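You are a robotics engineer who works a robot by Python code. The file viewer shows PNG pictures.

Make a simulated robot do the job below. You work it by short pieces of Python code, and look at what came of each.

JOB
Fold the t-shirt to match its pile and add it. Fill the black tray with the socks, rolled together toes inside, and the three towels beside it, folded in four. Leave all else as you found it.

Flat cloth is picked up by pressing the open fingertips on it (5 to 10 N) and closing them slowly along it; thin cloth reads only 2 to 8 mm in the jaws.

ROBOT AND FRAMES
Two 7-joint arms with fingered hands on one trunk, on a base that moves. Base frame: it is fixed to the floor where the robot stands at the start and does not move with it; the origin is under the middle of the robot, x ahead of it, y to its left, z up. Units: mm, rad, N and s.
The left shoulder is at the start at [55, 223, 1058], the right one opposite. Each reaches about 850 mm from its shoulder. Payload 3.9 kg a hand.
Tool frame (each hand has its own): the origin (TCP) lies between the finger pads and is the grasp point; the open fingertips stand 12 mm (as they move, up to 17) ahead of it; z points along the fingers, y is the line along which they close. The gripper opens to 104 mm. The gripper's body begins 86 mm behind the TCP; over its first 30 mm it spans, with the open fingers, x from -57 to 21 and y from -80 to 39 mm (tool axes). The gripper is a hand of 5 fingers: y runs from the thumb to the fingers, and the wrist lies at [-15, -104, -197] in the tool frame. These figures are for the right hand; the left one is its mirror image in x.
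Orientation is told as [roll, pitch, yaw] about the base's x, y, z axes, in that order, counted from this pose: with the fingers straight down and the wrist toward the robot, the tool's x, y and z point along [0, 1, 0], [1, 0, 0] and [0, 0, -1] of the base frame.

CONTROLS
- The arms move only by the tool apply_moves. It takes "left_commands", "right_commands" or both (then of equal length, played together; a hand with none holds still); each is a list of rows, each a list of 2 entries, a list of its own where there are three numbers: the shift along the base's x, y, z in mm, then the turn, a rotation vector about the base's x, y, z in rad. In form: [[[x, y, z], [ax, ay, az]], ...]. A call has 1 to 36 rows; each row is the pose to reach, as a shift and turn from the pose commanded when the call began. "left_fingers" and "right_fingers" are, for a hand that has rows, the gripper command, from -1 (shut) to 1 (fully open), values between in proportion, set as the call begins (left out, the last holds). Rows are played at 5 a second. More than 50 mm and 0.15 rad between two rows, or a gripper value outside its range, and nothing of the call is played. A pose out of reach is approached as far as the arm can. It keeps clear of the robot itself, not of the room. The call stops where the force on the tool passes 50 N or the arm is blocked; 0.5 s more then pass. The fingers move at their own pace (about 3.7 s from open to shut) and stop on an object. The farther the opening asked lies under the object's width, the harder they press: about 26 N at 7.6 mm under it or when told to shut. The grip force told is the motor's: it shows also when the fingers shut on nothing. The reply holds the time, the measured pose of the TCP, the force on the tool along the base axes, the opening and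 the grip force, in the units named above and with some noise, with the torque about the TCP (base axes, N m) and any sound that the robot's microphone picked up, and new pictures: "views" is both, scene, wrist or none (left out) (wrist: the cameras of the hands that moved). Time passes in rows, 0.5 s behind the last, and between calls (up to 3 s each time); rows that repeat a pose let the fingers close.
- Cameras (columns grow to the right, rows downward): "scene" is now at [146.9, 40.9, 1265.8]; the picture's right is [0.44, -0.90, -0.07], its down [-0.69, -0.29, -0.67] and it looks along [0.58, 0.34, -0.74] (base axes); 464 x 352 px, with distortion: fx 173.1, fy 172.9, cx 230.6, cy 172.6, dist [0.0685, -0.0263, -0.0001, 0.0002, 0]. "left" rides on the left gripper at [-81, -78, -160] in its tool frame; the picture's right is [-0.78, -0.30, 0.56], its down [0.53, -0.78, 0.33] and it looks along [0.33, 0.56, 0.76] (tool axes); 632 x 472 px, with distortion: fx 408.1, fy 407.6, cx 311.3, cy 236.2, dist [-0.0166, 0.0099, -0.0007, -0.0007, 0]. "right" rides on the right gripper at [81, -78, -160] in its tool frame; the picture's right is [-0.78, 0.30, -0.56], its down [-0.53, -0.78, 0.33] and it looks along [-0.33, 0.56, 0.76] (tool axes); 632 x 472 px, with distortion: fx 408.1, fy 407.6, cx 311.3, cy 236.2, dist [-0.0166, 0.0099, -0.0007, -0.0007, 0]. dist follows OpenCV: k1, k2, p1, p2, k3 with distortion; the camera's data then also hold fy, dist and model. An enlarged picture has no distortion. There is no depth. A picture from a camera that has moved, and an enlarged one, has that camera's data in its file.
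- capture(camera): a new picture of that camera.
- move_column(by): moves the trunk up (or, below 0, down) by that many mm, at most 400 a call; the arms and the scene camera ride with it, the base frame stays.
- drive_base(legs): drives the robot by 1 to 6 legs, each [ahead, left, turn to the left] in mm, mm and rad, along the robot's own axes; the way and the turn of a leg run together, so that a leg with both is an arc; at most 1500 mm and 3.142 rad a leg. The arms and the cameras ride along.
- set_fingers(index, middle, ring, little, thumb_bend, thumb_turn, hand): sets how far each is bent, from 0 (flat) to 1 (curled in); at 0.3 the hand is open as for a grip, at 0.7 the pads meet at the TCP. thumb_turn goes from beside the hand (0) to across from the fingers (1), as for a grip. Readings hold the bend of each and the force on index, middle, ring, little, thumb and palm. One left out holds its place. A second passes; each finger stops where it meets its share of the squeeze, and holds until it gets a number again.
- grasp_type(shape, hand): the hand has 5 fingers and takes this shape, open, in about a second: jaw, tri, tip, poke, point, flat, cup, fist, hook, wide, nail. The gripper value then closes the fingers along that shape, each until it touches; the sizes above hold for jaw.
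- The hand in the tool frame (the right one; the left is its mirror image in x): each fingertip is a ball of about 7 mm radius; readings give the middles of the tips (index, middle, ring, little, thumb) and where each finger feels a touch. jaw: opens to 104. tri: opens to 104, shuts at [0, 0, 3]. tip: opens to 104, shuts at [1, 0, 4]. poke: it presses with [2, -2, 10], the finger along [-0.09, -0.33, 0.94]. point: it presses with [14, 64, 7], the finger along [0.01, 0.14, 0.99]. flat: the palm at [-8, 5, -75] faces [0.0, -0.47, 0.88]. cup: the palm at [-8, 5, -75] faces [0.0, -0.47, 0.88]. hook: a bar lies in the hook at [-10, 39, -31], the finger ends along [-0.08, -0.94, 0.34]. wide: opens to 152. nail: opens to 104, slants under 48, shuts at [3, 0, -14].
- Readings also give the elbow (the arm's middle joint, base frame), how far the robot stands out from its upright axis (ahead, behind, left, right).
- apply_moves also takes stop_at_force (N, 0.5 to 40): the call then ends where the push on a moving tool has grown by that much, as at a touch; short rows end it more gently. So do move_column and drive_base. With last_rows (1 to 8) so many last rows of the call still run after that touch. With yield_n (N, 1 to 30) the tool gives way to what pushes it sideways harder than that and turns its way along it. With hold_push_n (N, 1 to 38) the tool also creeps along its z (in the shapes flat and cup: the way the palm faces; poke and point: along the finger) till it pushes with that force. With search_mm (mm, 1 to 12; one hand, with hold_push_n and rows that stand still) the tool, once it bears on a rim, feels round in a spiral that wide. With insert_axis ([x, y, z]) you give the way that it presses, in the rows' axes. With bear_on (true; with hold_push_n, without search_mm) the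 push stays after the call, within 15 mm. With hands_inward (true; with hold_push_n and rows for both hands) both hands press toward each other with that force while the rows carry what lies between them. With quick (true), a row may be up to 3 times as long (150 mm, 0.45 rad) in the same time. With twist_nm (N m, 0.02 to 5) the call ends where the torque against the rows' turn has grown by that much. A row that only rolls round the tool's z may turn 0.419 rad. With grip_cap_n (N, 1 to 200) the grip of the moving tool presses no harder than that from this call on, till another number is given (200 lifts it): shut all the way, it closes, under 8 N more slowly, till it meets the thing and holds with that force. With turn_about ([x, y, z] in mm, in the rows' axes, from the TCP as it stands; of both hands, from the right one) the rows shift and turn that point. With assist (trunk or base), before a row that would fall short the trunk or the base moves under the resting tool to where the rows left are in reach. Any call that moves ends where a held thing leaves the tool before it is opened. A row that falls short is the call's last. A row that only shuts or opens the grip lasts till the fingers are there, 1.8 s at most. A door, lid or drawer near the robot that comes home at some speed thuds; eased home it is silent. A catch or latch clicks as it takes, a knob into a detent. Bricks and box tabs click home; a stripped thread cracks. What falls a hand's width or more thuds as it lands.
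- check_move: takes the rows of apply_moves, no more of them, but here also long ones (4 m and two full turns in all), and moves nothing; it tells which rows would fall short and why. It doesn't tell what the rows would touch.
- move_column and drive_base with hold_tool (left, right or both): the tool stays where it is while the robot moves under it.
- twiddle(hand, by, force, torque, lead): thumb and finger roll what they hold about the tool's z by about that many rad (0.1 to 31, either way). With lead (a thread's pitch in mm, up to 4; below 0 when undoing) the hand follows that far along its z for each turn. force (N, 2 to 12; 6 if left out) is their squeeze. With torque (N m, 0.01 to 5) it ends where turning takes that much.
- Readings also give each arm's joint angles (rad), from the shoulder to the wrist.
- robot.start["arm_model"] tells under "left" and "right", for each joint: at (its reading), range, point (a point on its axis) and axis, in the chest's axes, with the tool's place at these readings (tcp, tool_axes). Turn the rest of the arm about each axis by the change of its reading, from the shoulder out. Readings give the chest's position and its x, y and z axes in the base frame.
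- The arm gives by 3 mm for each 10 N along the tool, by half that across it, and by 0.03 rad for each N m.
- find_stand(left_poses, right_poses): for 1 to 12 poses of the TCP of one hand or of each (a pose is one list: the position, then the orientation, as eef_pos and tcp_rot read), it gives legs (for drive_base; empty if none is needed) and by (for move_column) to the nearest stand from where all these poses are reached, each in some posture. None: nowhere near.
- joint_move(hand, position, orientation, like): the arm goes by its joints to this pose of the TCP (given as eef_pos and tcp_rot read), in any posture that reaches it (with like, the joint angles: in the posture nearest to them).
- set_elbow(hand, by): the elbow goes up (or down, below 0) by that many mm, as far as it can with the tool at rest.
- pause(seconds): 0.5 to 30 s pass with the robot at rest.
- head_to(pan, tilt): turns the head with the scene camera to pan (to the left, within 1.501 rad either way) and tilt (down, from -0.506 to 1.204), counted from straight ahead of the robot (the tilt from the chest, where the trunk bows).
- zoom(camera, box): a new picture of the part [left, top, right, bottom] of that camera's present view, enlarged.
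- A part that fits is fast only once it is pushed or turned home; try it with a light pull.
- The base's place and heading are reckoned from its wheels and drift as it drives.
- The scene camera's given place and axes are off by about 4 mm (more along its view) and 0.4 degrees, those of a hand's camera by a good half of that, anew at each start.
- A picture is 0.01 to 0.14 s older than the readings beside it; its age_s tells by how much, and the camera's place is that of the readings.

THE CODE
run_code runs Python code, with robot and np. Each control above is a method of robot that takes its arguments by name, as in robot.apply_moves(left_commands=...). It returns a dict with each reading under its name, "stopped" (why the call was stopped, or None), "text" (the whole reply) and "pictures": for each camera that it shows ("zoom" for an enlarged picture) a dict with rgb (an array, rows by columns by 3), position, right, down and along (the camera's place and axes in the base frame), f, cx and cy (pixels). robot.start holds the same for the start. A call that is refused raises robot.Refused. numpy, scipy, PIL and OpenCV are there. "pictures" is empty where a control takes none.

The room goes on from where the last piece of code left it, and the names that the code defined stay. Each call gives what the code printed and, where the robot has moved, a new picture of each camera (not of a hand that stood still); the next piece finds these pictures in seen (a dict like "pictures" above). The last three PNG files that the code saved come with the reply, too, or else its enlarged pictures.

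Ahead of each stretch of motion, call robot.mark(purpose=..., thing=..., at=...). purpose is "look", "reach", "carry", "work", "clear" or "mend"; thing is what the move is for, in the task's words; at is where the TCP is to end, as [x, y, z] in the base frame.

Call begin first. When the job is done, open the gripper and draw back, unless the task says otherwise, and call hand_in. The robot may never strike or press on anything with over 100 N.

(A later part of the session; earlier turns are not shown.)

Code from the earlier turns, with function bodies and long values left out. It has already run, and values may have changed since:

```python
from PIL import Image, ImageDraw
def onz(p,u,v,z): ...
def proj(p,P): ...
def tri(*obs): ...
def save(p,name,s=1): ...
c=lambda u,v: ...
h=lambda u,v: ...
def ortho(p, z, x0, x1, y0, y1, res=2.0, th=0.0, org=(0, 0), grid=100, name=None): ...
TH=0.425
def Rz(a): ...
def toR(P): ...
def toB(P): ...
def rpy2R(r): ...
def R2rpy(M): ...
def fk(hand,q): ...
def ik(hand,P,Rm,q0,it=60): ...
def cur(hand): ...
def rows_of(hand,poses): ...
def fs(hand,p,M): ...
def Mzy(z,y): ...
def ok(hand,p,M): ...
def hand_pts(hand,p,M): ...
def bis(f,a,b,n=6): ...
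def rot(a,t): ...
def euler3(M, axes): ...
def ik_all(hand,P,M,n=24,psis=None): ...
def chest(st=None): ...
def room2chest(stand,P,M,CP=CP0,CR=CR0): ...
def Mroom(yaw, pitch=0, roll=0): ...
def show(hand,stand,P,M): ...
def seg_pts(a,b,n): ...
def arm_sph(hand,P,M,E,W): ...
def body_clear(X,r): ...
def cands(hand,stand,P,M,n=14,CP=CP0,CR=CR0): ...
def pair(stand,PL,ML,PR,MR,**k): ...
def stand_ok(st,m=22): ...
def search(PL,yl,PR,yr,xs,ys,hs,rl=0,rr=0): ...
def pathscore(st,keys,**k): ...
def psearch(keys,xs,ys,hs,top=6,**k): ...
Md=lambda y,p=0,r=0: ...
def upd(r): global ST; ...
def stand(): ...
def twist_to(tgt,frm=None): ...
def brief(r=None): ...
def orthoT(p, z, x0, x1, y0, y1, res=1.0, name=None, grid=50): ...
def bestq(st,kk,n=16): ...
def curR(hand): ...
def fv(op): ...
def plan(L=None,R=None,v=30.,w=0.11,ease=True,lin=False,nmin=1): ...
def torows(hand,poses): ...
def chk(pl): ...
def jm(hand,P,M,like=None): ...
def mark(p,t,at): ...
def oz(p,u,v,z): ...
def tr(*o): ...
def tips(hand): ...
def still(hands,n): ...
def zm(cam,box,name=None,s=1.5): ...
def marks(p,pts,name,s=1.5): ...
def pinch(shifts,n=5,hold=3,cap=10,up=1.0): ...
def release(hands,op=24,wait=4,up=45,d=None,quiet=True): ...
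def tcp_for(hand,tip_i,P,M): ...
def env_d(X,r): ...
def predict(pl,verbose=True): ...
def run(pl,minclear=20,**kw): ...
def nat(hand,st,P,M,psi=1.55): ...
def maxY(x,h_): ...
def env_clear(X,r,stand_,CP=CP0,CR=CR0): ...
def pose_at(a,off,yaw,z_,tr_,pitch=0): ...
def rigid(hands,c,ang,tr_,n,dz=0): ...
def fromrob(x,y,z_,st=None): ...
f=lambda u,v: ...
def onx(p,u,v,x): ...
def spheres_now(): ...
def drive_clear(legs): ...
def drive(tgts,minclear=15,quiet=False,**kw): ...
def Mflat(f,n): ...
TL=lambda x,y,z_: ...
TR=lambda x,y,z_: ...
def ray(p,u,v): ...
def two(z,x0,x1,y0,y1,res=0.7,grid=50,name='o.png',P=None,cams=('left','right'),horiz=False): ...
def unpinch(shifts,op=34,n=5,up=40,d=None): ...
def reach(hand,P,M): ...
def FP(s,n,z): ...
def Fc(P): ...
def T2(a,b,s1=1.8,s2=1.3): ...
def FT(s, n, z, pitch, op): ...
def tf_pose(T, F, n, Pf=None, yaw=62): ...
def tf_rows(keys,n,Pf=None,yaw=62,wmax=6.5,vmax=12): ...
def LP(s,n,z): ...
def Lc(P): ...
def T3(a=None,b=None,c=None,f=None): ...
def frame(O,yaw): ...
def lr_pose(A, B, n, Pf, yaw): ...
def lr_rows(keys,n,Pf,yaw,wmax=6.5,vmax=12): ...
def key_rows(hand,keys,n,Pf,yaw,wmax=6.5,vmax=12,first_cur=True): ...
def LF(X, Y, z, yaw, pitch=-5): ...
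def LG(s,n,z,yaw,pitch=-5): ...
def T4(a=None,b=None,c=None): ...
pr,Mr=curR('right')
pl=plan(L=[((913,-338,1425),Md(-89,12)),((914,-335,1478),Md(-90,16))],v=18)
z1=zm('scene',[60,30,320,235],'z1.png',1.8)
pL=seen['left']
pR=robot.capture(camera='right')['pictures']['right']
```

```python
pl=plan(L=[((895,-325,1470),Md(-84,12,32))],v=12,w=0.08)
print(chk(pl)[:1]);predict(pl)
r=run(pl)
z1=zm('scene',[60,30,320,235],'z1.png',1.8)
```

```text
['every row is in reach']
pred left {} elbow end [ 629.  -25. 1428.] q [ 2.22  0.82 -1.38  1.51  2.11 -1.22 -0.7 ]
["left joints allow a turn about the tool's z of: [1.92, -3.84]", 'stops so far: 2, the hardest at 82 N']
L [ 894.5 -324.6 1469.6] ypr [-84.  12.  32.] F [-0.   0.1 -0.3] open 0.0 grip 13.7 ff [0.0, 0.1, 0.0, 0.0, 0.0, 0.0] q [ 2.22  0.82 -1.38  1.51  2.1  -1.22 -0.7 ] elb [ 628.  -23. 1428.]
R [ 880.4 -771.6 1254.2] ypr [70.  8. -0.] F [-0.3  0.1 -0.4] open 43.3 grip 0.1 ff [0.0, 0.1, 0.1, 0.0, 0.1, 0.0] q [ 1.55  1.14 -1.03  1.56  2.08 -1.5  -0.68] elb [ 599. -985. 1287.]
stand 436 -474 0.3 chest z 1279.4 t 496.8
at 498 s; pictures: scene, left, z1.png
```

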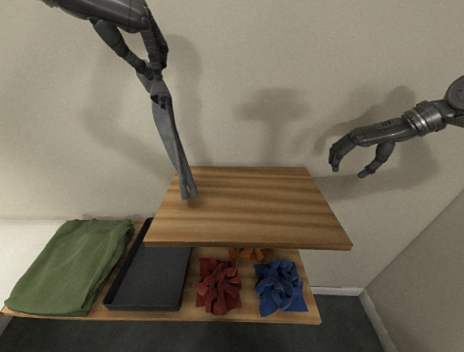

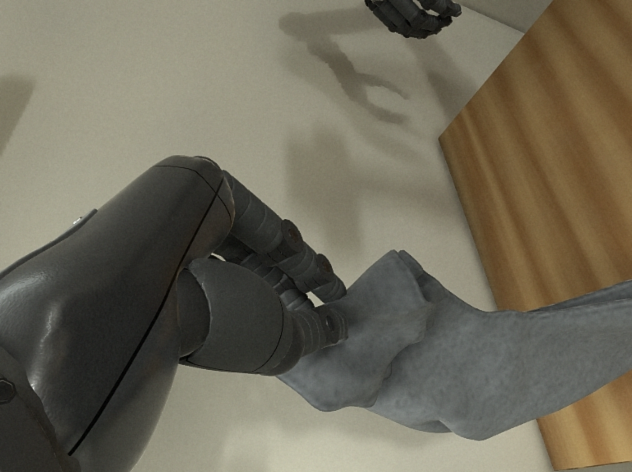

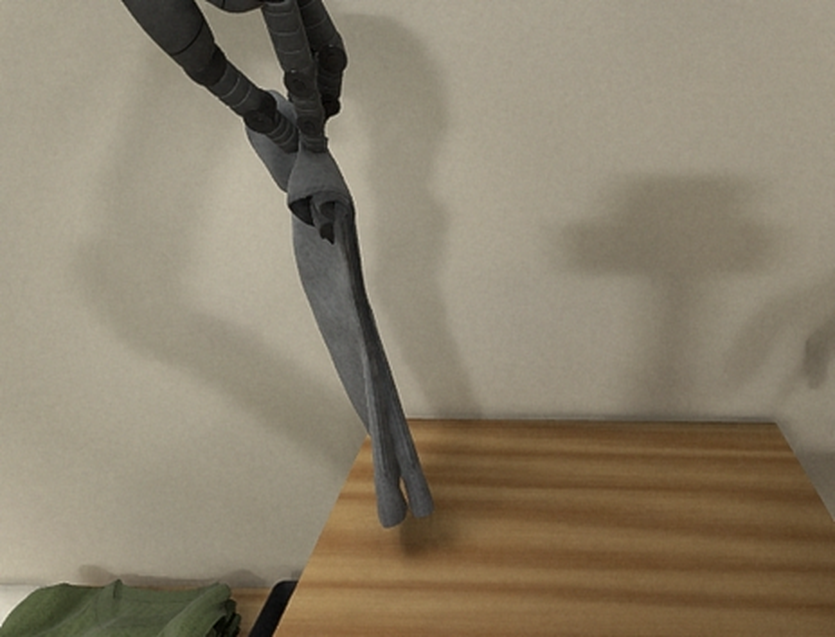

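```python
mark('work','roll the socks from the toes',(922,-600,1182))
pl=plan(L=[((858,-308,1445),Md(-78,10,32)),((856,-318,1418),Md(-76,8,32)),((872,-392,1352),Md(-78,6,30)),((895,-482,1276),Md(-88,5,20)),((912,-552,1218),Md(-100,5,8)),((920,-596,1182),Md(-106,6,0))],v=20)
print(chk(pl)[:1]);predict(pl)
r=run(pl)
z1=zm('scene',[150,140,310,250],'z1.png',1.8)
z2=zm('scene',[240,160,300,205],'z2.png',1.8)
```

```text
['every row is in reach']
pred left {} elbow end [ 769. -256. 1322.] q [ 1.69  0.05 -1.48  0.95  2.23 -1.27 -0.99]
["left joints allow a turn about the tool's z of: [0.349, -2.269]", 'stops so far: 2, the hardest at 82 N']
L [ 919.3 -596.3 1181.6] ypr [-106.    6.    0.] F [0.6 0.3 0.1] open 0.0 grip 13.8 ff [0.0, 0.0, 0.1, 0.0, 0.0, 0.1] q [ 1.69  0.05 -1.48  0.97  2.22 -1.27 -0.97] elb [ 769. -251. 1322.]
R [ 880.1 -771.8 1254.4] ypr [70.  8. -0.] F [ 0.   0.  -0.4] open 43.3 grip 0.0 ff [0.0, 0.1, 0.0, 0.0, 0.0, 0.0] q [ 1.55  1.14 -1.03  1.57  2.08 -1.5  -0.68] elb [ 599. -986. 1287.]
stand 436 -474 0.3 chest z 1279.4 t 503.1
at 503 s; pictures: scene, left, z1.png, z2.png
```

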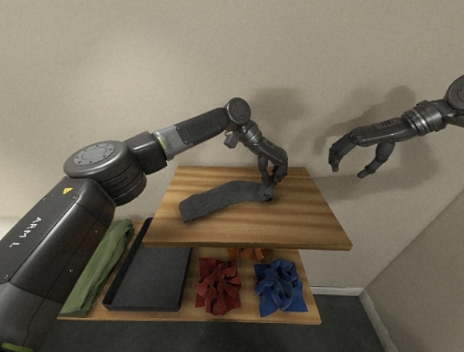

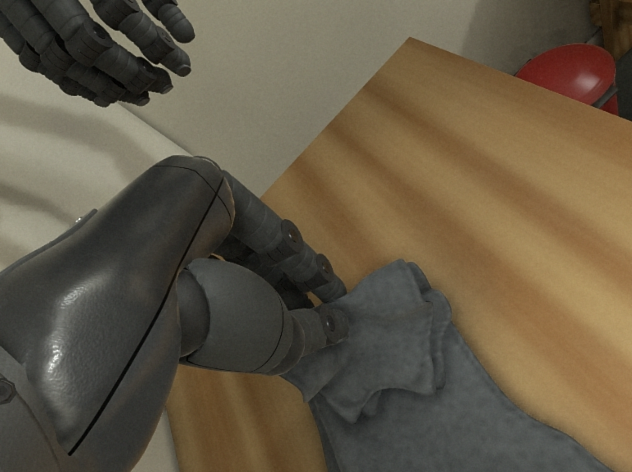

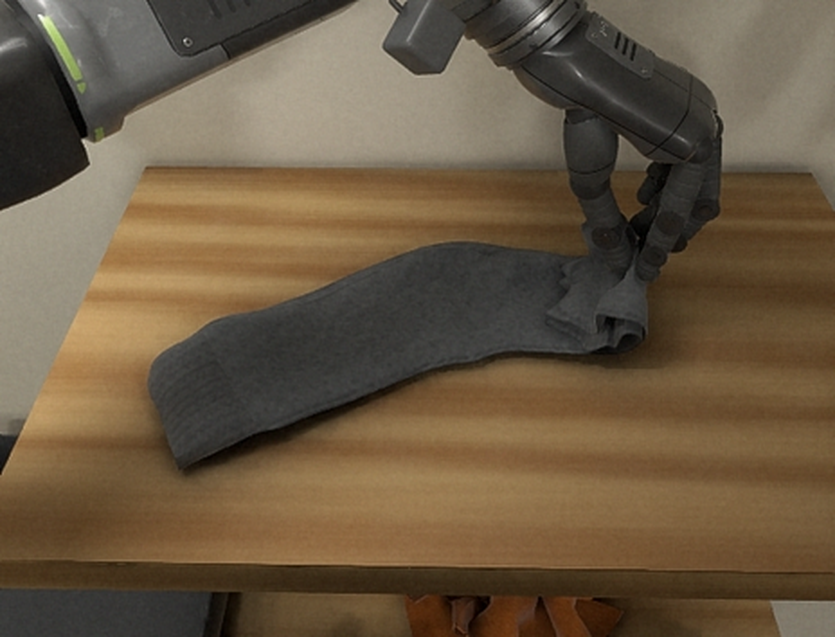

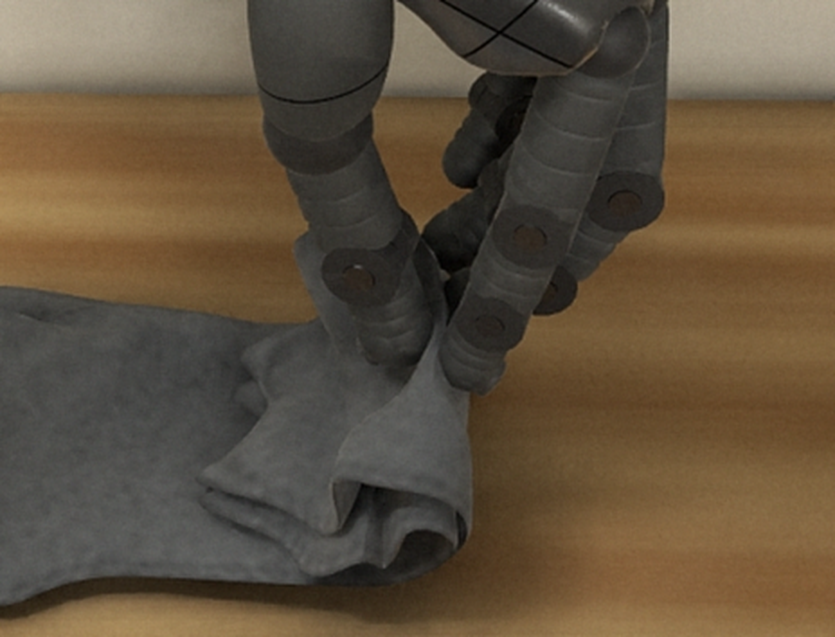

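```python
p,M=curR('left')
KP,Kc=frame(p[:2],74)
r=run(plan(L=[(KP(12,0,1204),Md(-106,14)),(KP(36,0,1220),Md(-106,24))],v=10))
z2=zm('scene',[228,150,298,205],'z2.png',1.8)
z3=zm('left',[260,200,520,440],'z3.png',1.3)
```

```text
["left joints allow a turn about the tool's z of: [0.524, -2.967]", 'stops so far: 2, the hardest at 82 N']
L [ 929.4 -561.9 1220.3] ypr [-106.   24.   -0.] F [ 0.6 -0.2 -0.4] open 0.0 grip 13.9 ff [0.0, 0.1, 0.1, 0.0, 0.1, 0.0] q [ 1.6   0.2  -1.32  1.    2.38 -1.27 -1.1 ] elb [ 767. -201. 1293.]
R [ 880.2 -772.3 1254.1] ypr [70.  8. -0.] F [ 0.4  0.1 -0.4] open 43.3 grip 0.1 ff [0.1, 0.0, 0.1, 0.1, 0.1, 0.0] q [ 1.55  1.14 -1.03  1.56  2.08 -1.5  -0.68] elb [ 599. -986. 1287.]
stand 436 -474 0.3 chest z 1279.4 t 505.1
at 506 s; pictures: scene, left, z2.png, z3.png
```

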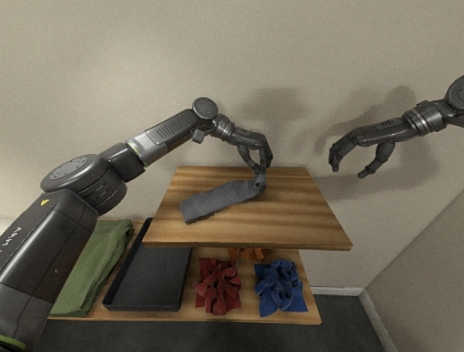

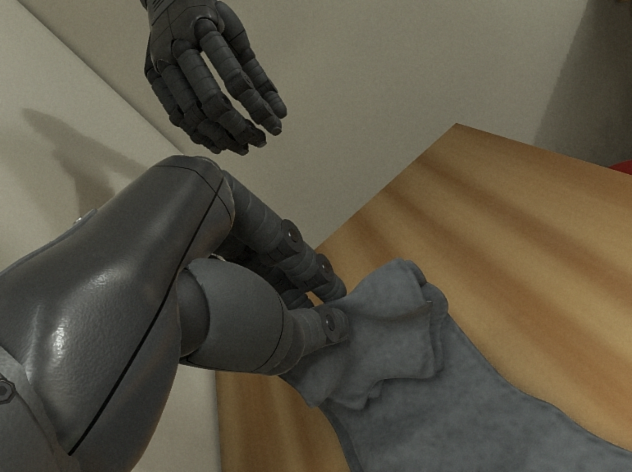

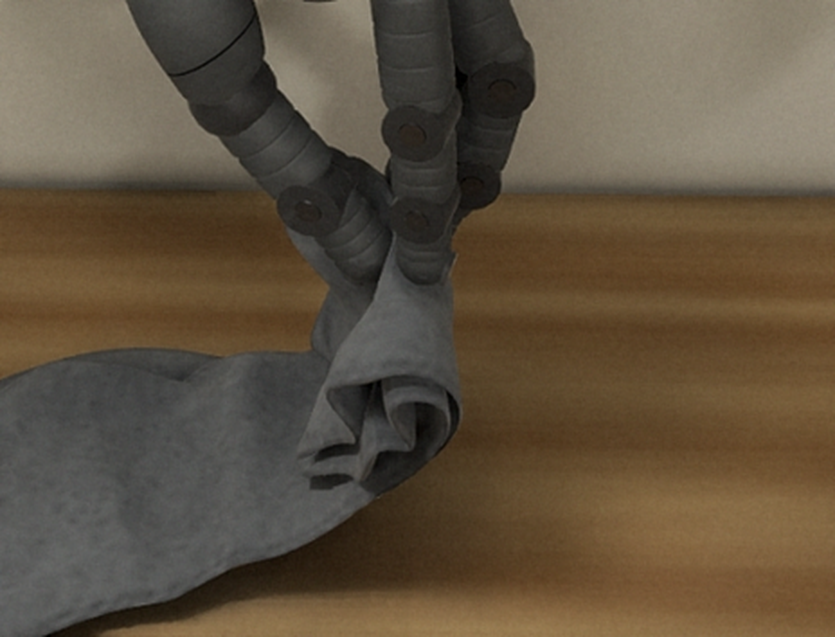

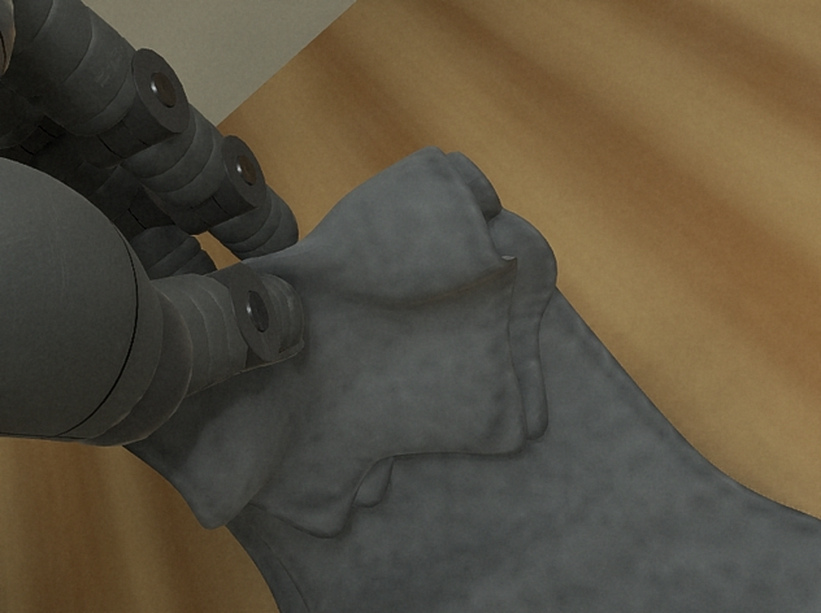

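```python
r=run(plan(L=[(KP(62,0,1216),Md(-105,28)),(KP(84,-1,1203),Md(-104,32))],v=9))
z2=zm('scene',[215,150,285,205],'z2.png',1.8)
z3=zm('left',[260,200,520,440],'z3.png',1.3)
z1=zm('right',[120,0,320,160],'z1.png',1.3)
```

```text
["left joints allow a turn about the tool's z of: [0.698, -3.84]", 'stops so far: 2, the hardest at 82 N']
L [ 942.  -515.7 1203.3] ypr [-104.   32.    0.] F [ 0.8 -0.  -0.1] open 0.0 grip 13.6 ff [0.1, 0.1, 0.0, 0.0, 0.0, 0.0] q [ 1.49  0.33 -1.25  1.05  2.45 -1.26 -1.21] elb [ 758. -160. 1260.]
R [ 880.2 -772.3 1254.1] ypr [70.  8. -0.] F [ 0.3  0.1 -0.6] open 43.3 grip 0.1 ff [0.1, 0.0, 0.0, 0.1, 0.0, 0.0] q [ 1.55  1.14 -1.03  1.56  2.08 -1.5  -0.68] elb [ 599. -986. 1287.]
stand 436 -474 0.3 chest z 1279.4 t 507.7
at 508 s; pictures: scene, left, z2.png, z3.png, z1.png
```

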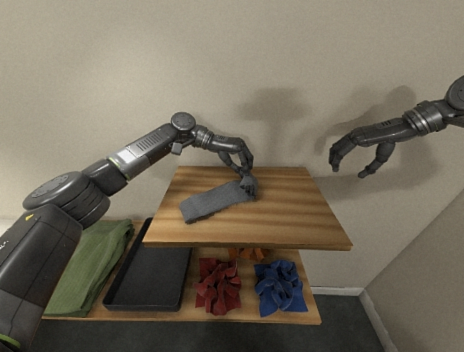

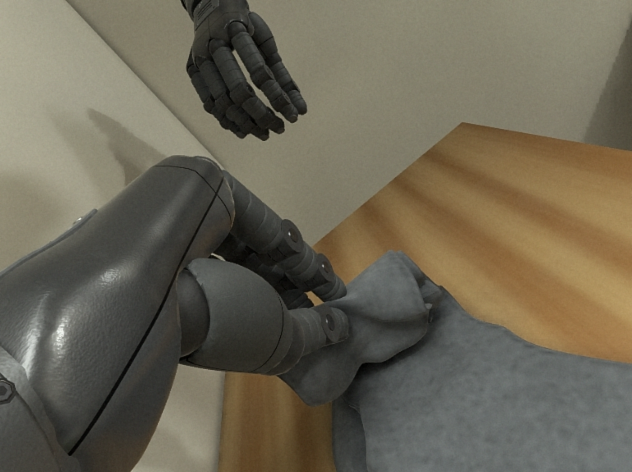

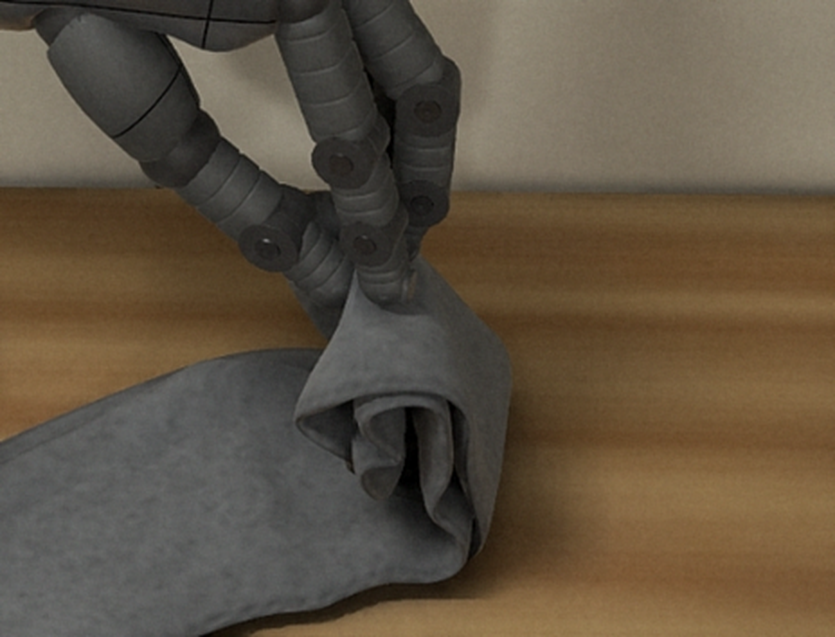

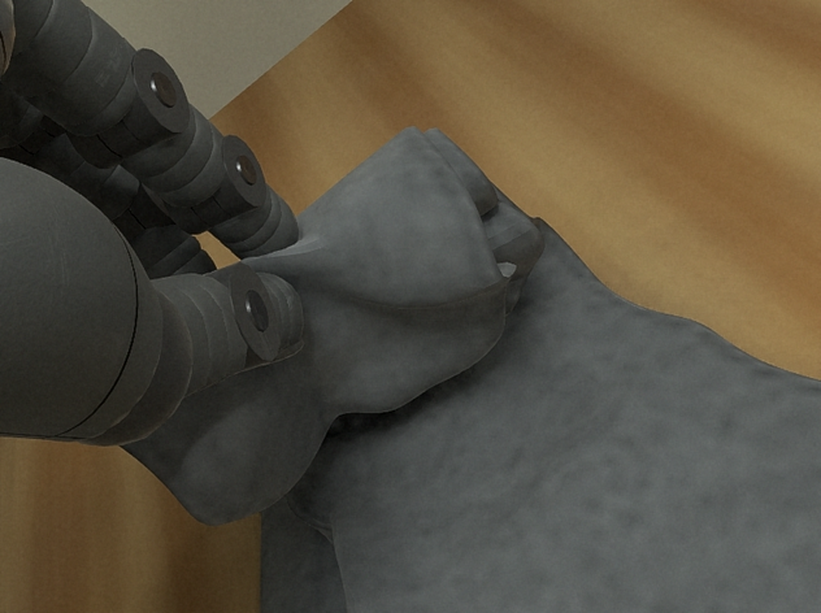

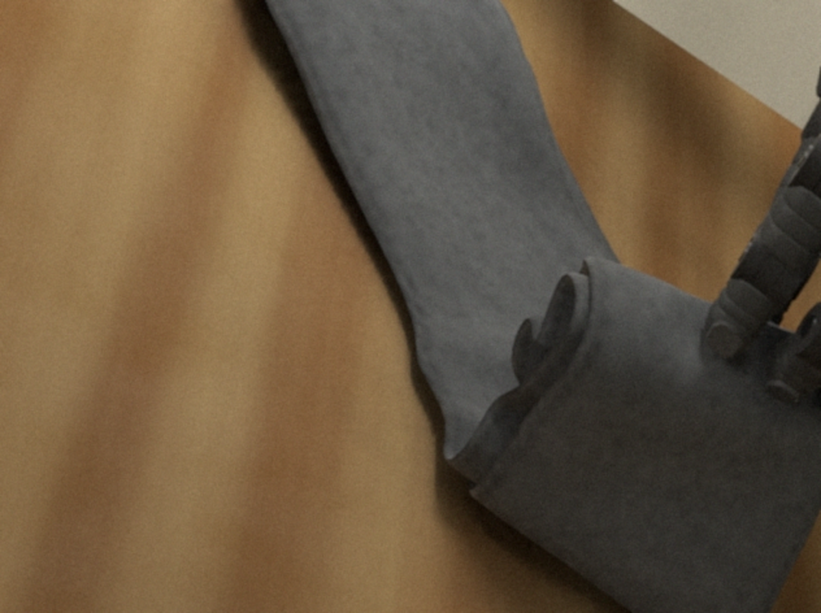

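```python
X,e=tr((z2,474/1.8,555/1.8),(z1,472/1.3,490/1.3));print('crease near',X,Kc(X),e)
X,e=tr((z2,378/1.8,497/1.8),(z1,518/1.3,375/1.3));print('inner toe',X,Kc(X),e)
r=run(plan(L=[(KP(76,-1,1185),Md(-104,34)),(KP(74,-1,1166),Md(-104,34))],v=7))
print([Kc(t) for t in tips('left')])
z2=zm('scene',[215,160,285,215],'z2.png',1.8)
z3=zm('left',[260,200,520,440],'z3.png',1.3)
z1=zm('right',[120,20,320,180],'z1.png',1.3)
```

```text
crease near [ 897.9 -545.2 1137.8] [  43.2  -34.7 1137.8] [2.0, 2.0]
inner toe [ 900.2 -519.2 1156. ] [  68.8  -39.6 1156. ] [2.0, 2.0]
["left joints allow a turn about the tool's z of: [0.698, -3.84]", 'stops so far: 2, the hardest at 82 N']
L [ 938.5 -524.4 1165.6] ypr [-104.   34.    0.] F [ 1.3 -0.4  0.7] open 0.0 grip 14.0 ff [0.0, 0.0, 0.1, 0.0, 0.0, 0.1] q [ 1.39  0.33 -1.23  1.08  2.43 -1.2  -1.26] elb [ 754. -158. 1230.]
R [ 880.1 -772.2 1254.2] ypr [70.  8. -0.] F [ 0.2 -0.1 -0.5] open 43.3 grip 0.1 ff [0.0, 0.0, 0.0, 0.0, 0.1, 0.0] q [ 1.55  1.14 -1.03  1.56  2.08 -1.5  -0.68] elb [ 599. -986. 1287.]
stand 436 -474 0.3 chest z 1279.4 t 509.8
[array([  65.2,   -8.1, 1165.7]), array([  68.1,   11.5, 1164.7]), array([  75.7,   27.3, 1165.4]), array([  81.4,   40.5, 1177.5]), array([  79.2,   -2.3, 1158. ])]
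at 510 s; pictures: scene, left, z2.png, z3.png, z1.png
```

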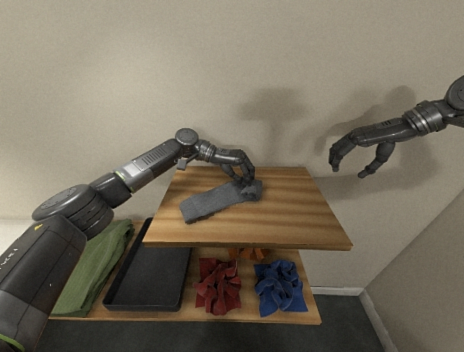

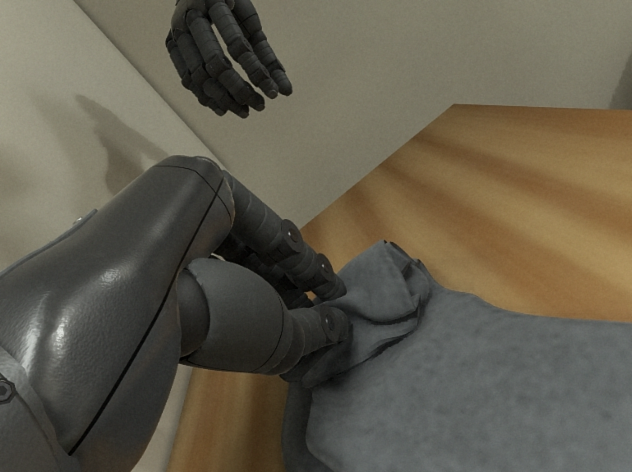

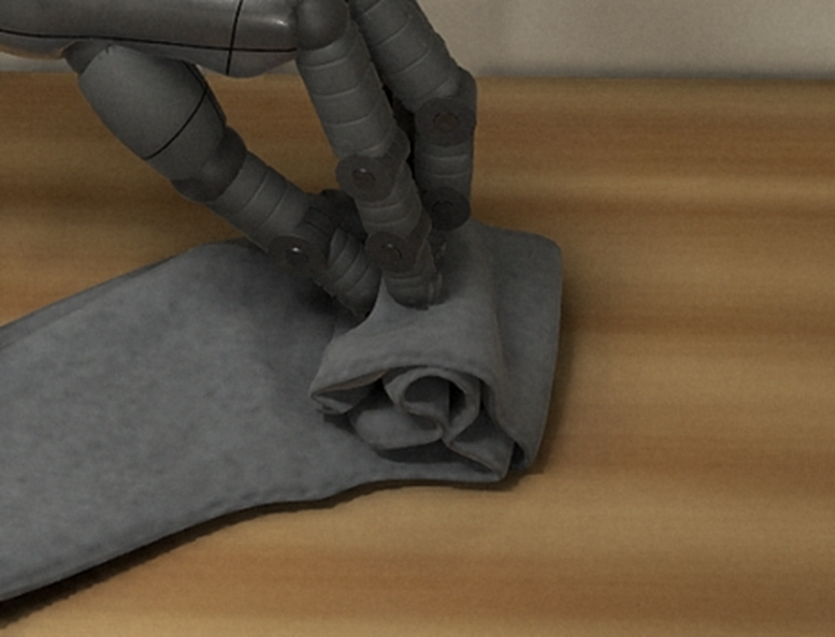

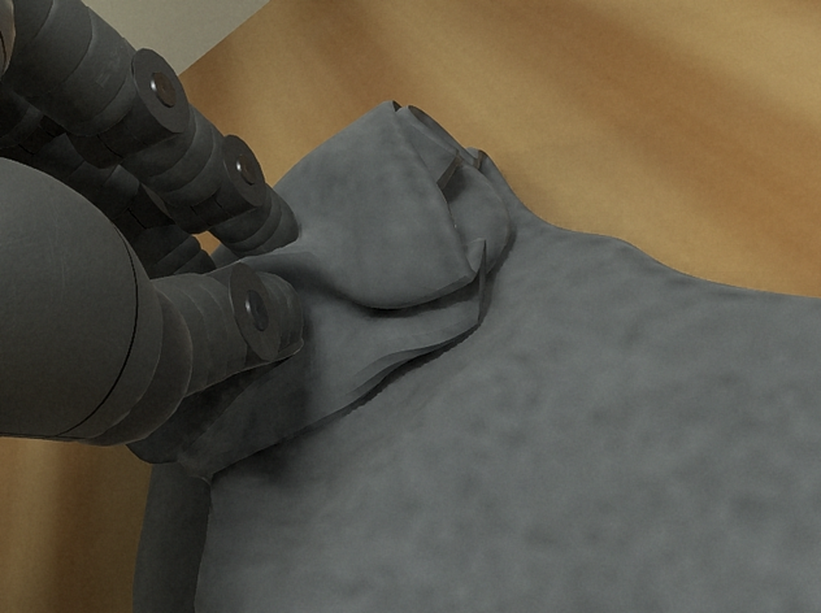

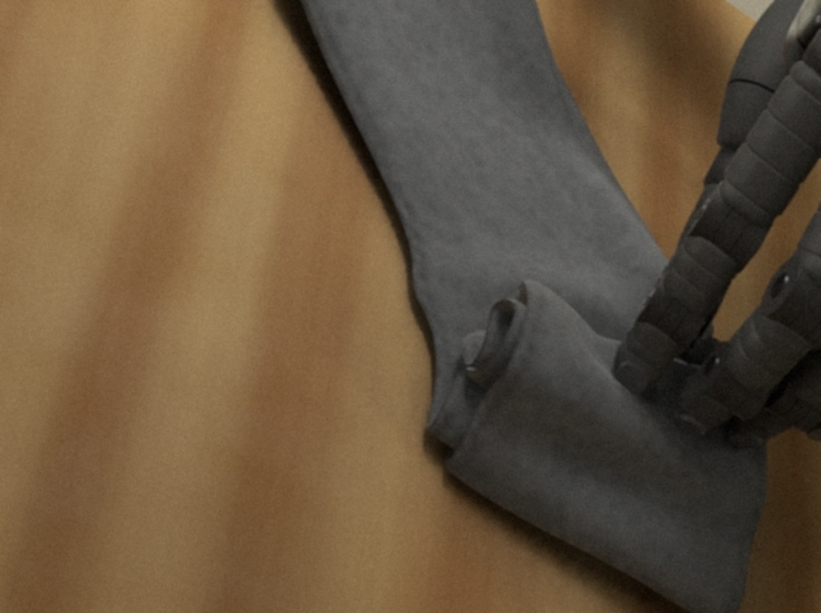

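```python
r=run(plan(L=[(KP(88,-1,1166),Md(-103,34)),(KP(99,-2,1161),Md(-101,33))],v=7))
print([Kc(t) for t in tips('left')])
z2=zm('scene',[210,160,280,215],'z2.png',1.8)
z3=zm('left',[260,170,520,410],'z3.png',1.3)
z1=zm('right',[120,10,320,170],'z1.png',1.3)
```

```text
["left joints allow a turn about the tool's z of: [0.873, -4.014]", 'stops so far: 2, the hardest at 82 N']
L [ 944.6 -501.1 1161. ] ypr [-101.   33.   -0.] F [ 0.5 -0.7  0.7] open 0.0 grip 14.2 ff [0.1, 0.1, 0.0, 0.1, 0.0, 0.1] q [ 1.4   0.39 -1.26  1.11  2.45 -1.19 -1.26] elb [ 749. -140. 1232.]
R [ 880.1 -772.2 1254.2] ypr [70.  8. -0.] F [ 0.2  0.2 -0.5] open 43.3 grip 0.0 ff [0.0, 0.1, 0.0, 0.1, 0.1, 0.0] q [ 1.55  1.14 -1.03  1.56  2.08 -1.5  -0.68] elb [ 599. -986. 1287.]
stand 436 -474 0.3 chest z 1279.4 t 511.5
[array([  89. ,   -8.2, 1161.1]), array([  92.3,   10.6, 1161.1]), array([ 100.9,   26.7, 1160.6]), array([ 107.1,   39.8, 1172.7]), array([ 103.3,   -3.1, 1153.4])]
at 512 s; pictures: scene, left, z2.png, z3.png, z1.png
```

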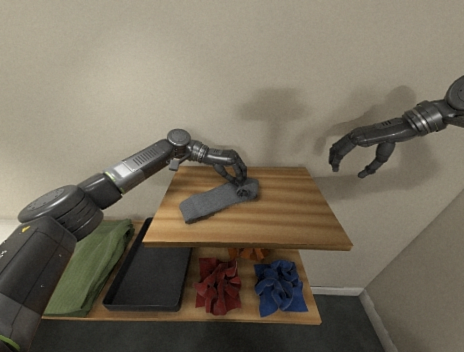

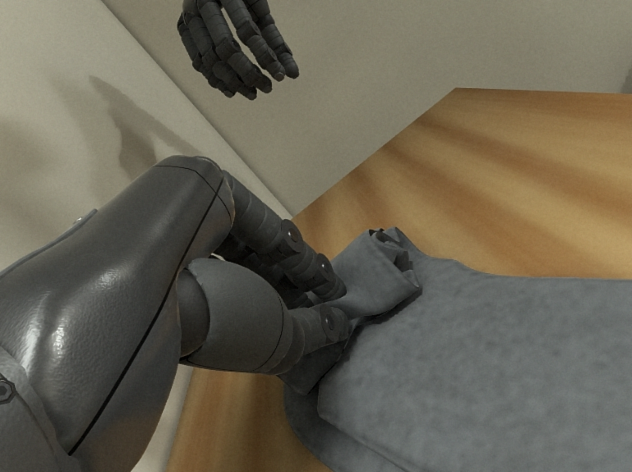

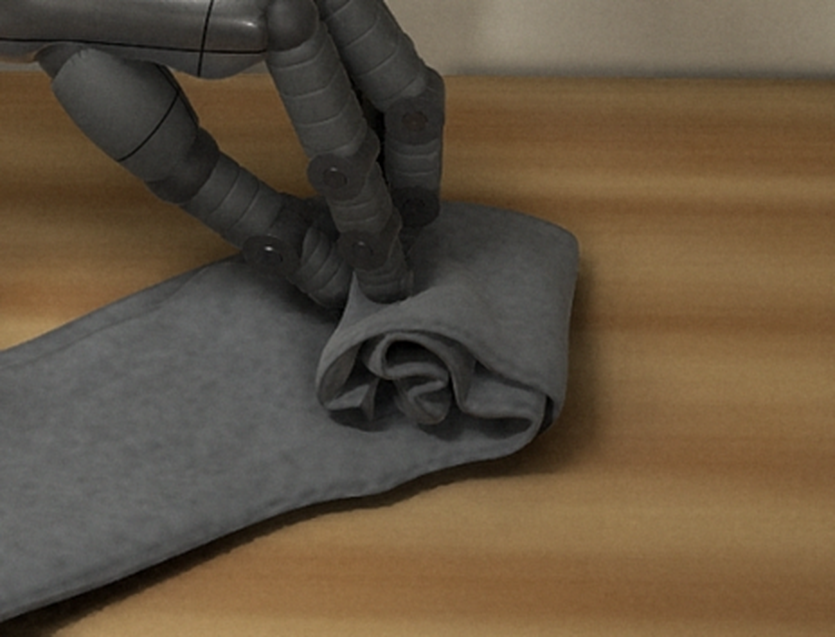

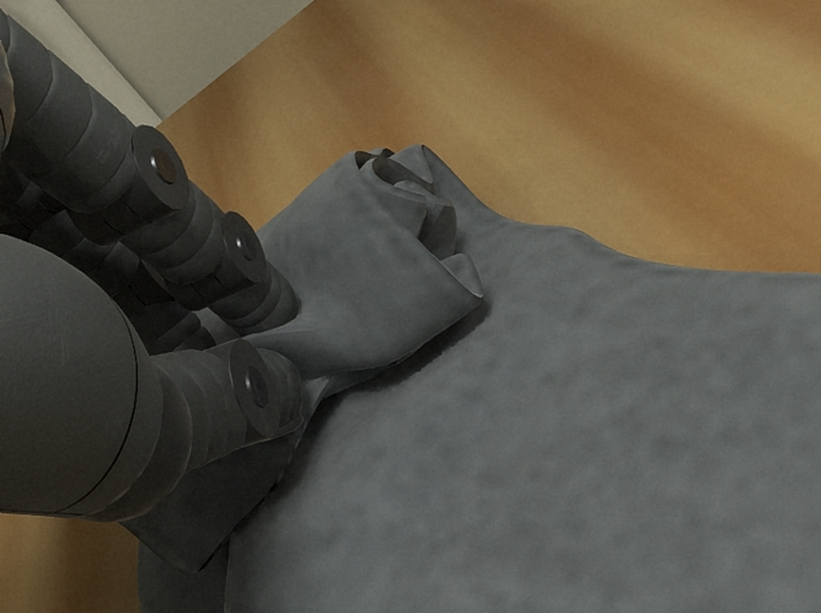

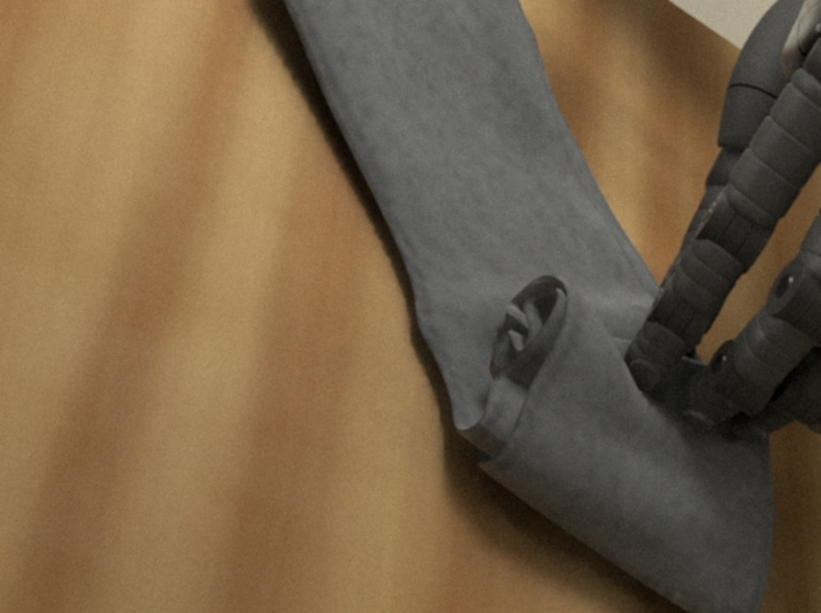

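```python
def TT(*o,f=None):
    X,e=tr(*o); return X,(f or Kc)(X),e
print('rear near',TT((z2,556/1.8,415/1.8),(z1,484/1.3,460/1.3)))
print('nose near',TT((z2,318/1.8,400/1.8),(z3,483/1.3,297/1.3)))
print('top near',TT((z2,400/1.8,322/1.8),(z1,566/1.3,300/1.3)))
for z in (1138,1148): print('far rear',Kc(oz(z2,578/1.8,245/1.8,z)))
for z in (1145,1155): print('far nose',Kc(oz(z3,200/1.3,570/1.3,z)))
zs=zm('scene',[160,160,280,245])
a=ortho(zs,1137,780,1030,-620,-270,res=0.5,th=TH,grid=25)
b=ortho(robot.capture(camera='right')['pictures']['right'],1137,780,1030,-620,-270,res=0.5,th=TH,grid=25)
Image.fromarray(np.vstack([a,b])).save('o.png')
```

```text
rear near (array([ 899.4, -551.5, 1143.6]), array([  37.6,  -31.5, 1143.6]), [3.0, 3.0])
nose near (array([ 902. , -488. , 1148.8]), array([  99.3,  -46.5, 1148.8]), [1.2, 1.2])
top near (array([ 908.7, -510.2, 1167.2]), array([  79.8,  -33.9, 1167.2]), [3.0, 3.0])
far rear [  45.4   52.7 1138. ]
far rear [  44.3   39.9 1148. ]
far nose [ 129.1   13.4 1145. ]
far nose [ 140.     3.4 1155. ]
at 512 s; pictures: o.png
```

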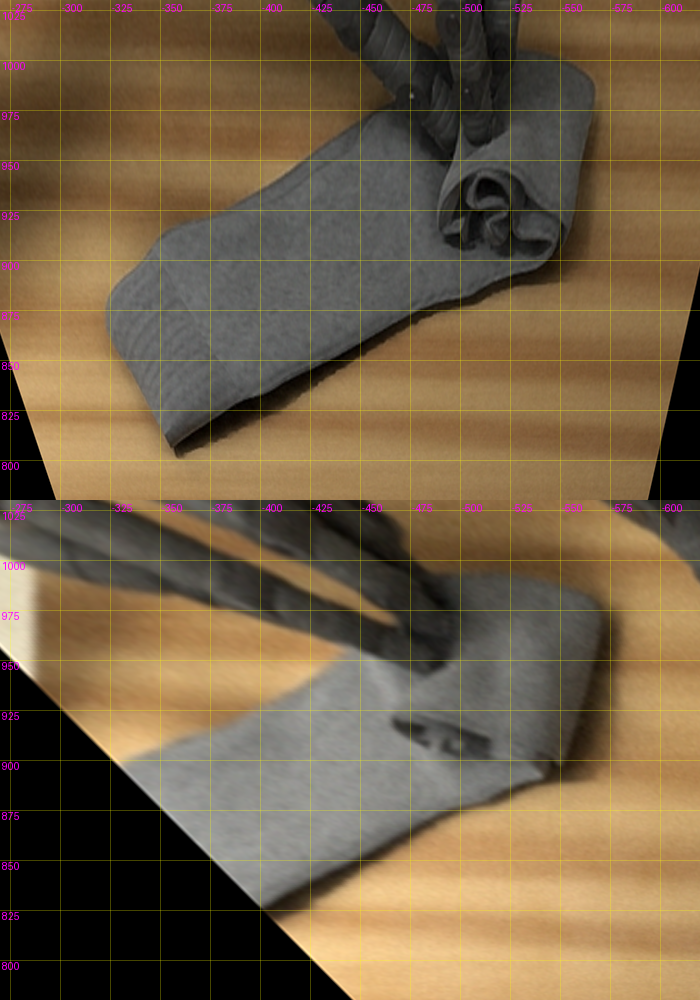

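```python
mark('reach','roll of socks',KP(52,4,1190))
rows,op=key_rows('left',[((90,1161),(103,1153)),((89,1162),(112,1155)),((87,1164),(122,1163)),((76,1180),(118,1188)),((28,1186),(74,1198))],[-2,-2,-2,0,4],KP,[79,79,78,77,76],vmax=14)
print(len(rows),op)
r=run({'left':rows},lf=op)
z2=zm('scene',[210,160,280,215],'z2.png',1.8)
z3=zm('left',[260,230,520,470],'z3.png',1.3)
z1=zm('right',[120,10,320,170],'z1.png',1.3)
```

```text
11 32.93945729601885
["left joints allow a turn about the tool's z of: [0.349, -2.094]", 'stops so far: 2, the hardest at 82 N']
L [ 937.2 -549.3 1195.2] ypr [-104.  -15.    0.] F [ 0.6  0.2 -0.7] open 33.3 grip 0.1 ff [0.0, 0.0, 0.0, 0.1, 0.1, 0.0] q [ 1.84 -0.04 -1.6   0.84  2.1  -1.48 -0.92] elb [ 758. -280. 1366.]
R [ 880.2 -772.1 1254.2] ypr [70.  8. -0.] F [ 0.2  0.1 -0.5] open 43.3 grip 0.1 ff [0.1, 0.0, 0.0, 0.0, 0.0, 0.1] q [ 1.55  1.14 -1.03  1.56  2.08 -1.5  -0.68] elb [ 599. -985. 1287.]
stand 436 -474 0.3 chest z 1278.9 t 514.6
at 515 s; pictures: scene, left, z2.png, z3.png, z1.png
```

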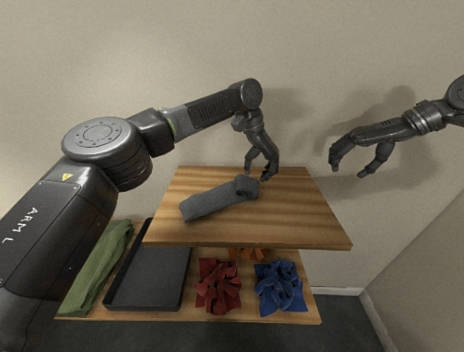

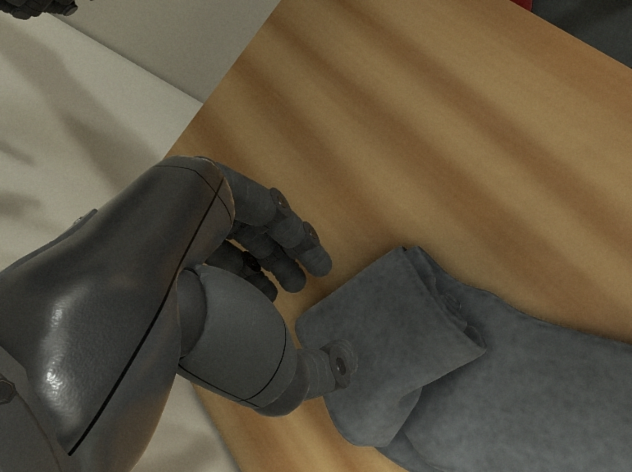

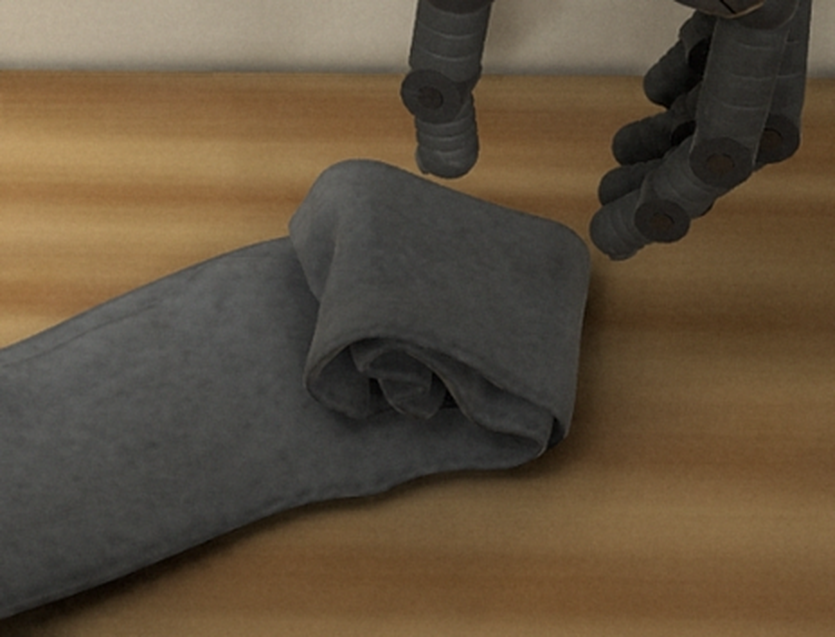

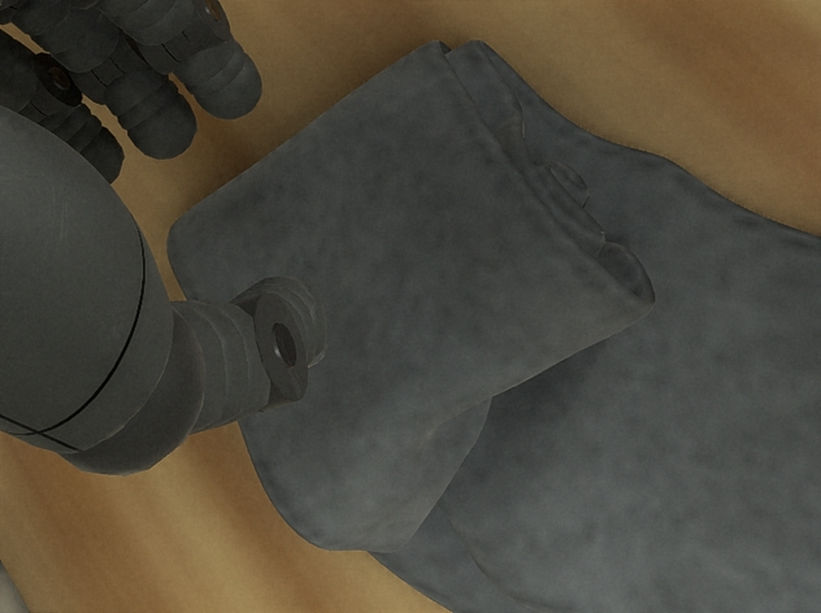

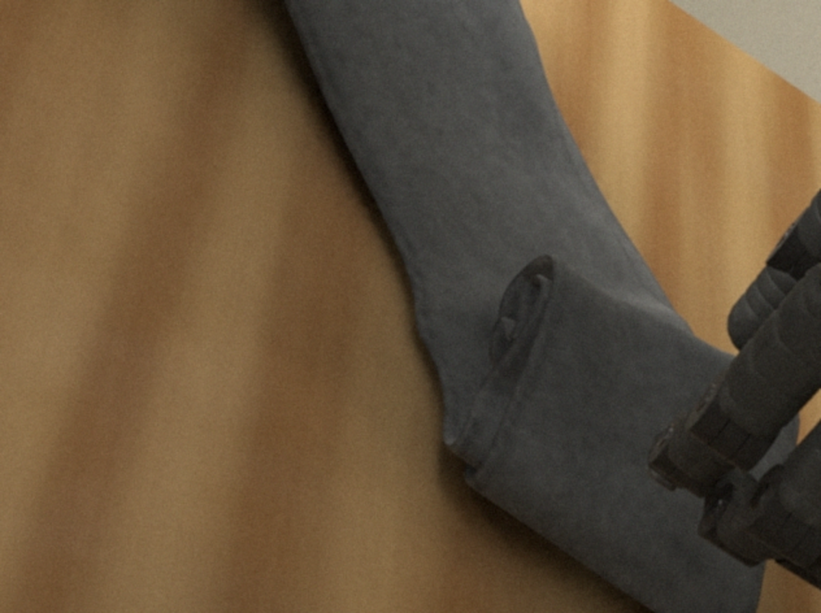

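```python
rows,op=key_rows('left',[((28,1186),(74,1198)),((26,1160),(73,1171)),((25,1142),(72,1152))],[4,3,3],KP,76,vmax=10)
r=run({'left':rows},quiet=True)
r=run(still(['left'],3),hold_push_n=3,force=True)
print([Kc(t) for t in tips('left')])
z2=zm('scene',[210,160,280,215],'z2.png',1.8)
```

```text
["left joints allow a turn about the tool's z of: [0.349, -2.443]", 'stops so far: 2, the hardest at 82 N']
L [ 935.6 -550.  1149.2] ypr [-104.  -12.    0.] F [0.  0.  1.2] open 30.0 grip 0.1 ff [0.0, 0.1, 0.1, 0.0, 0.0, 0.0] q [ 1.75  0.02 -1.6   0.95  2.06 -1.38 -0.9 ] elb [ 766. -262. 1337.]
R [ 880.  -772.2 1254.2] ypr [70.  8. -0.] F [-0.4 -0.1 -0.6] open 43.3 grip 0.1 ff [0.0, 0.1, 0.0, 0.0, 0.0, 0.0] q [ 1.55  1.14 -1.03  1.56  2.08 -1.5  -0.68] elb [ 599. -985. 1287.]
stand 436 -474 0.3 chest z 1278.9 t 517.2
[array([  26.7,   -2. , 1140.5]), array([  27.2,   14.9, 1140. ]), array([  26.4,   31.6, 1144.5]), array([  23.4,   46.9, 1155.3]), array([  73.3,    1.8, 1150.4])]
at 517 s; pictures: scene, left, z2.png
```

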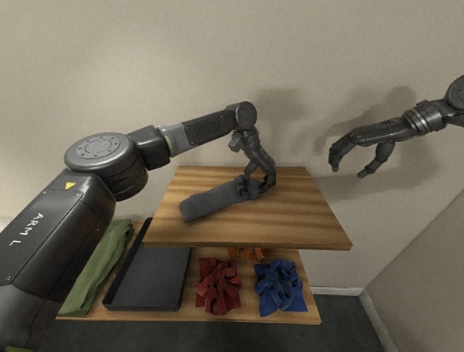

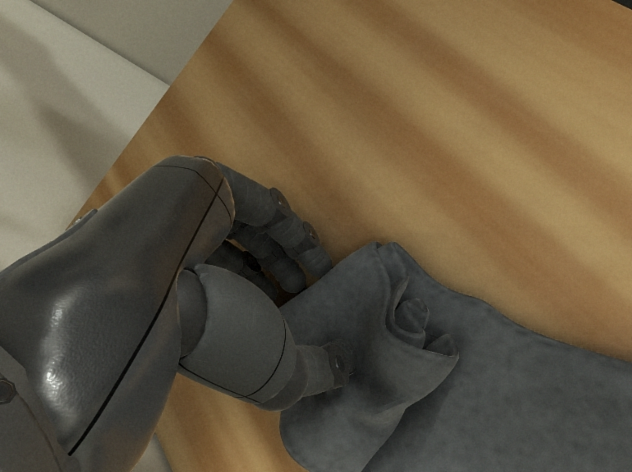

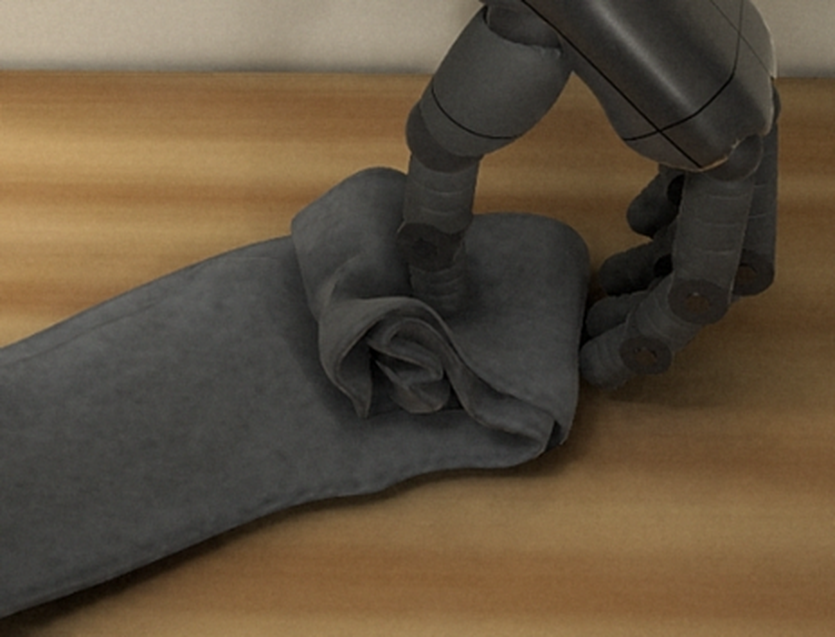

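```python
mark('work','roll the socks round the heel',KP(100,0,1185))
rows,op=key_rows('left',[((27,1140),(73,1150)),((44,1140.5),(74,1148)),((60,1141.5),(75,1145.5))],3,KP,76)
r=run({'left':rows},lf=0,hold=3,grip_cap_n=14,force=True)
print([Kc(t) for t in tips('left')])
r=run(plan(L=[(KP(76,3,1170),Md(-102,-8)),(KP(98,2,1190),Md(-94,4))],v=9))
z2=zm('scene',[205,150,285,210],'z2.png',1.8)
z3=zm('left',[260,200,520,440],'z3.png',1.3)
z1=zm('right',[120,0,320,160],'z1.png',1.3)
```

```text
["left joints allow a turn about the tool's z of: [0.349, -2.443]", 'stops so far: 2, the hardest at 82 N']
L [ 940.6 -533.5 1147.8] ypr [-104.  -15.    0.] F [ 0.1 -0.5  3.8] open 0.0 grip 13.8 ff [0.1, 0.0, 0.0, 0.1, 0.1, 0.0] q [ 1.76  0.02 -1.61  0.94  2.04 -1.41 -0.92] elb [ 766. -260. 1339.]
R [ 880.1 -772.  1254.2] ypr [70.  8. -0.] F [-0.4  0.2 -0.3] open 43.3 grip 0.2 ff [0.0, 0.0, 0.1, 0.0, 0.0, 0.1] q [ 1.55  1.14 -1.03  1.56  2.08 -1.5  -0.68] elb [ 599. -985. 1287.]
stand 436 -474 0.3 chest z 1278.9 t 519.2
[array([  62.5,   -3.7, 1142.2]), array([  61.4,   14.1, 1141.6]), array([  67.2,   30.9, 1147. ]), array([  62.1,   45.8, 1159.1]), array([  79.4,    3.5, 1147. ])]
["left joints allow a turn about the tool's z of: [0.698, -3.316]", 'stops so far: 2, the hardest at 82 N']
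L [ 948.3 -502.7 1188.5] ypr [-94.   4.  -0.] F [ 0.5 -0.4  0. ] open 0.0 grip 13.9 ff [0.0, 0.1, 0.0, 0.1, 0.0, 0.0] q [ 1.71  0.29 -1.48  1.14  2.16 -1.24 -0.83] elb [ 759. -172. 1325.]
R [ 880.2 -772.5 1254.1] ypr [70.  8. -0.] F [-0.2  0.3 -0.5] open 43.3 grip 0.1 ff [0.0, 0.1, 0.0, 0.1, 0.0, 0.0] q [ 1.55  1.14 -1.03  1.56  2.08 -1.5  -0.68] elb [ 599. -986. 1287.]
stand 436 -474 0.3 chest z 1278.9 t 521.8
at 522 s; pictures: scene, left, z2.png, z3.png, z1.png
```

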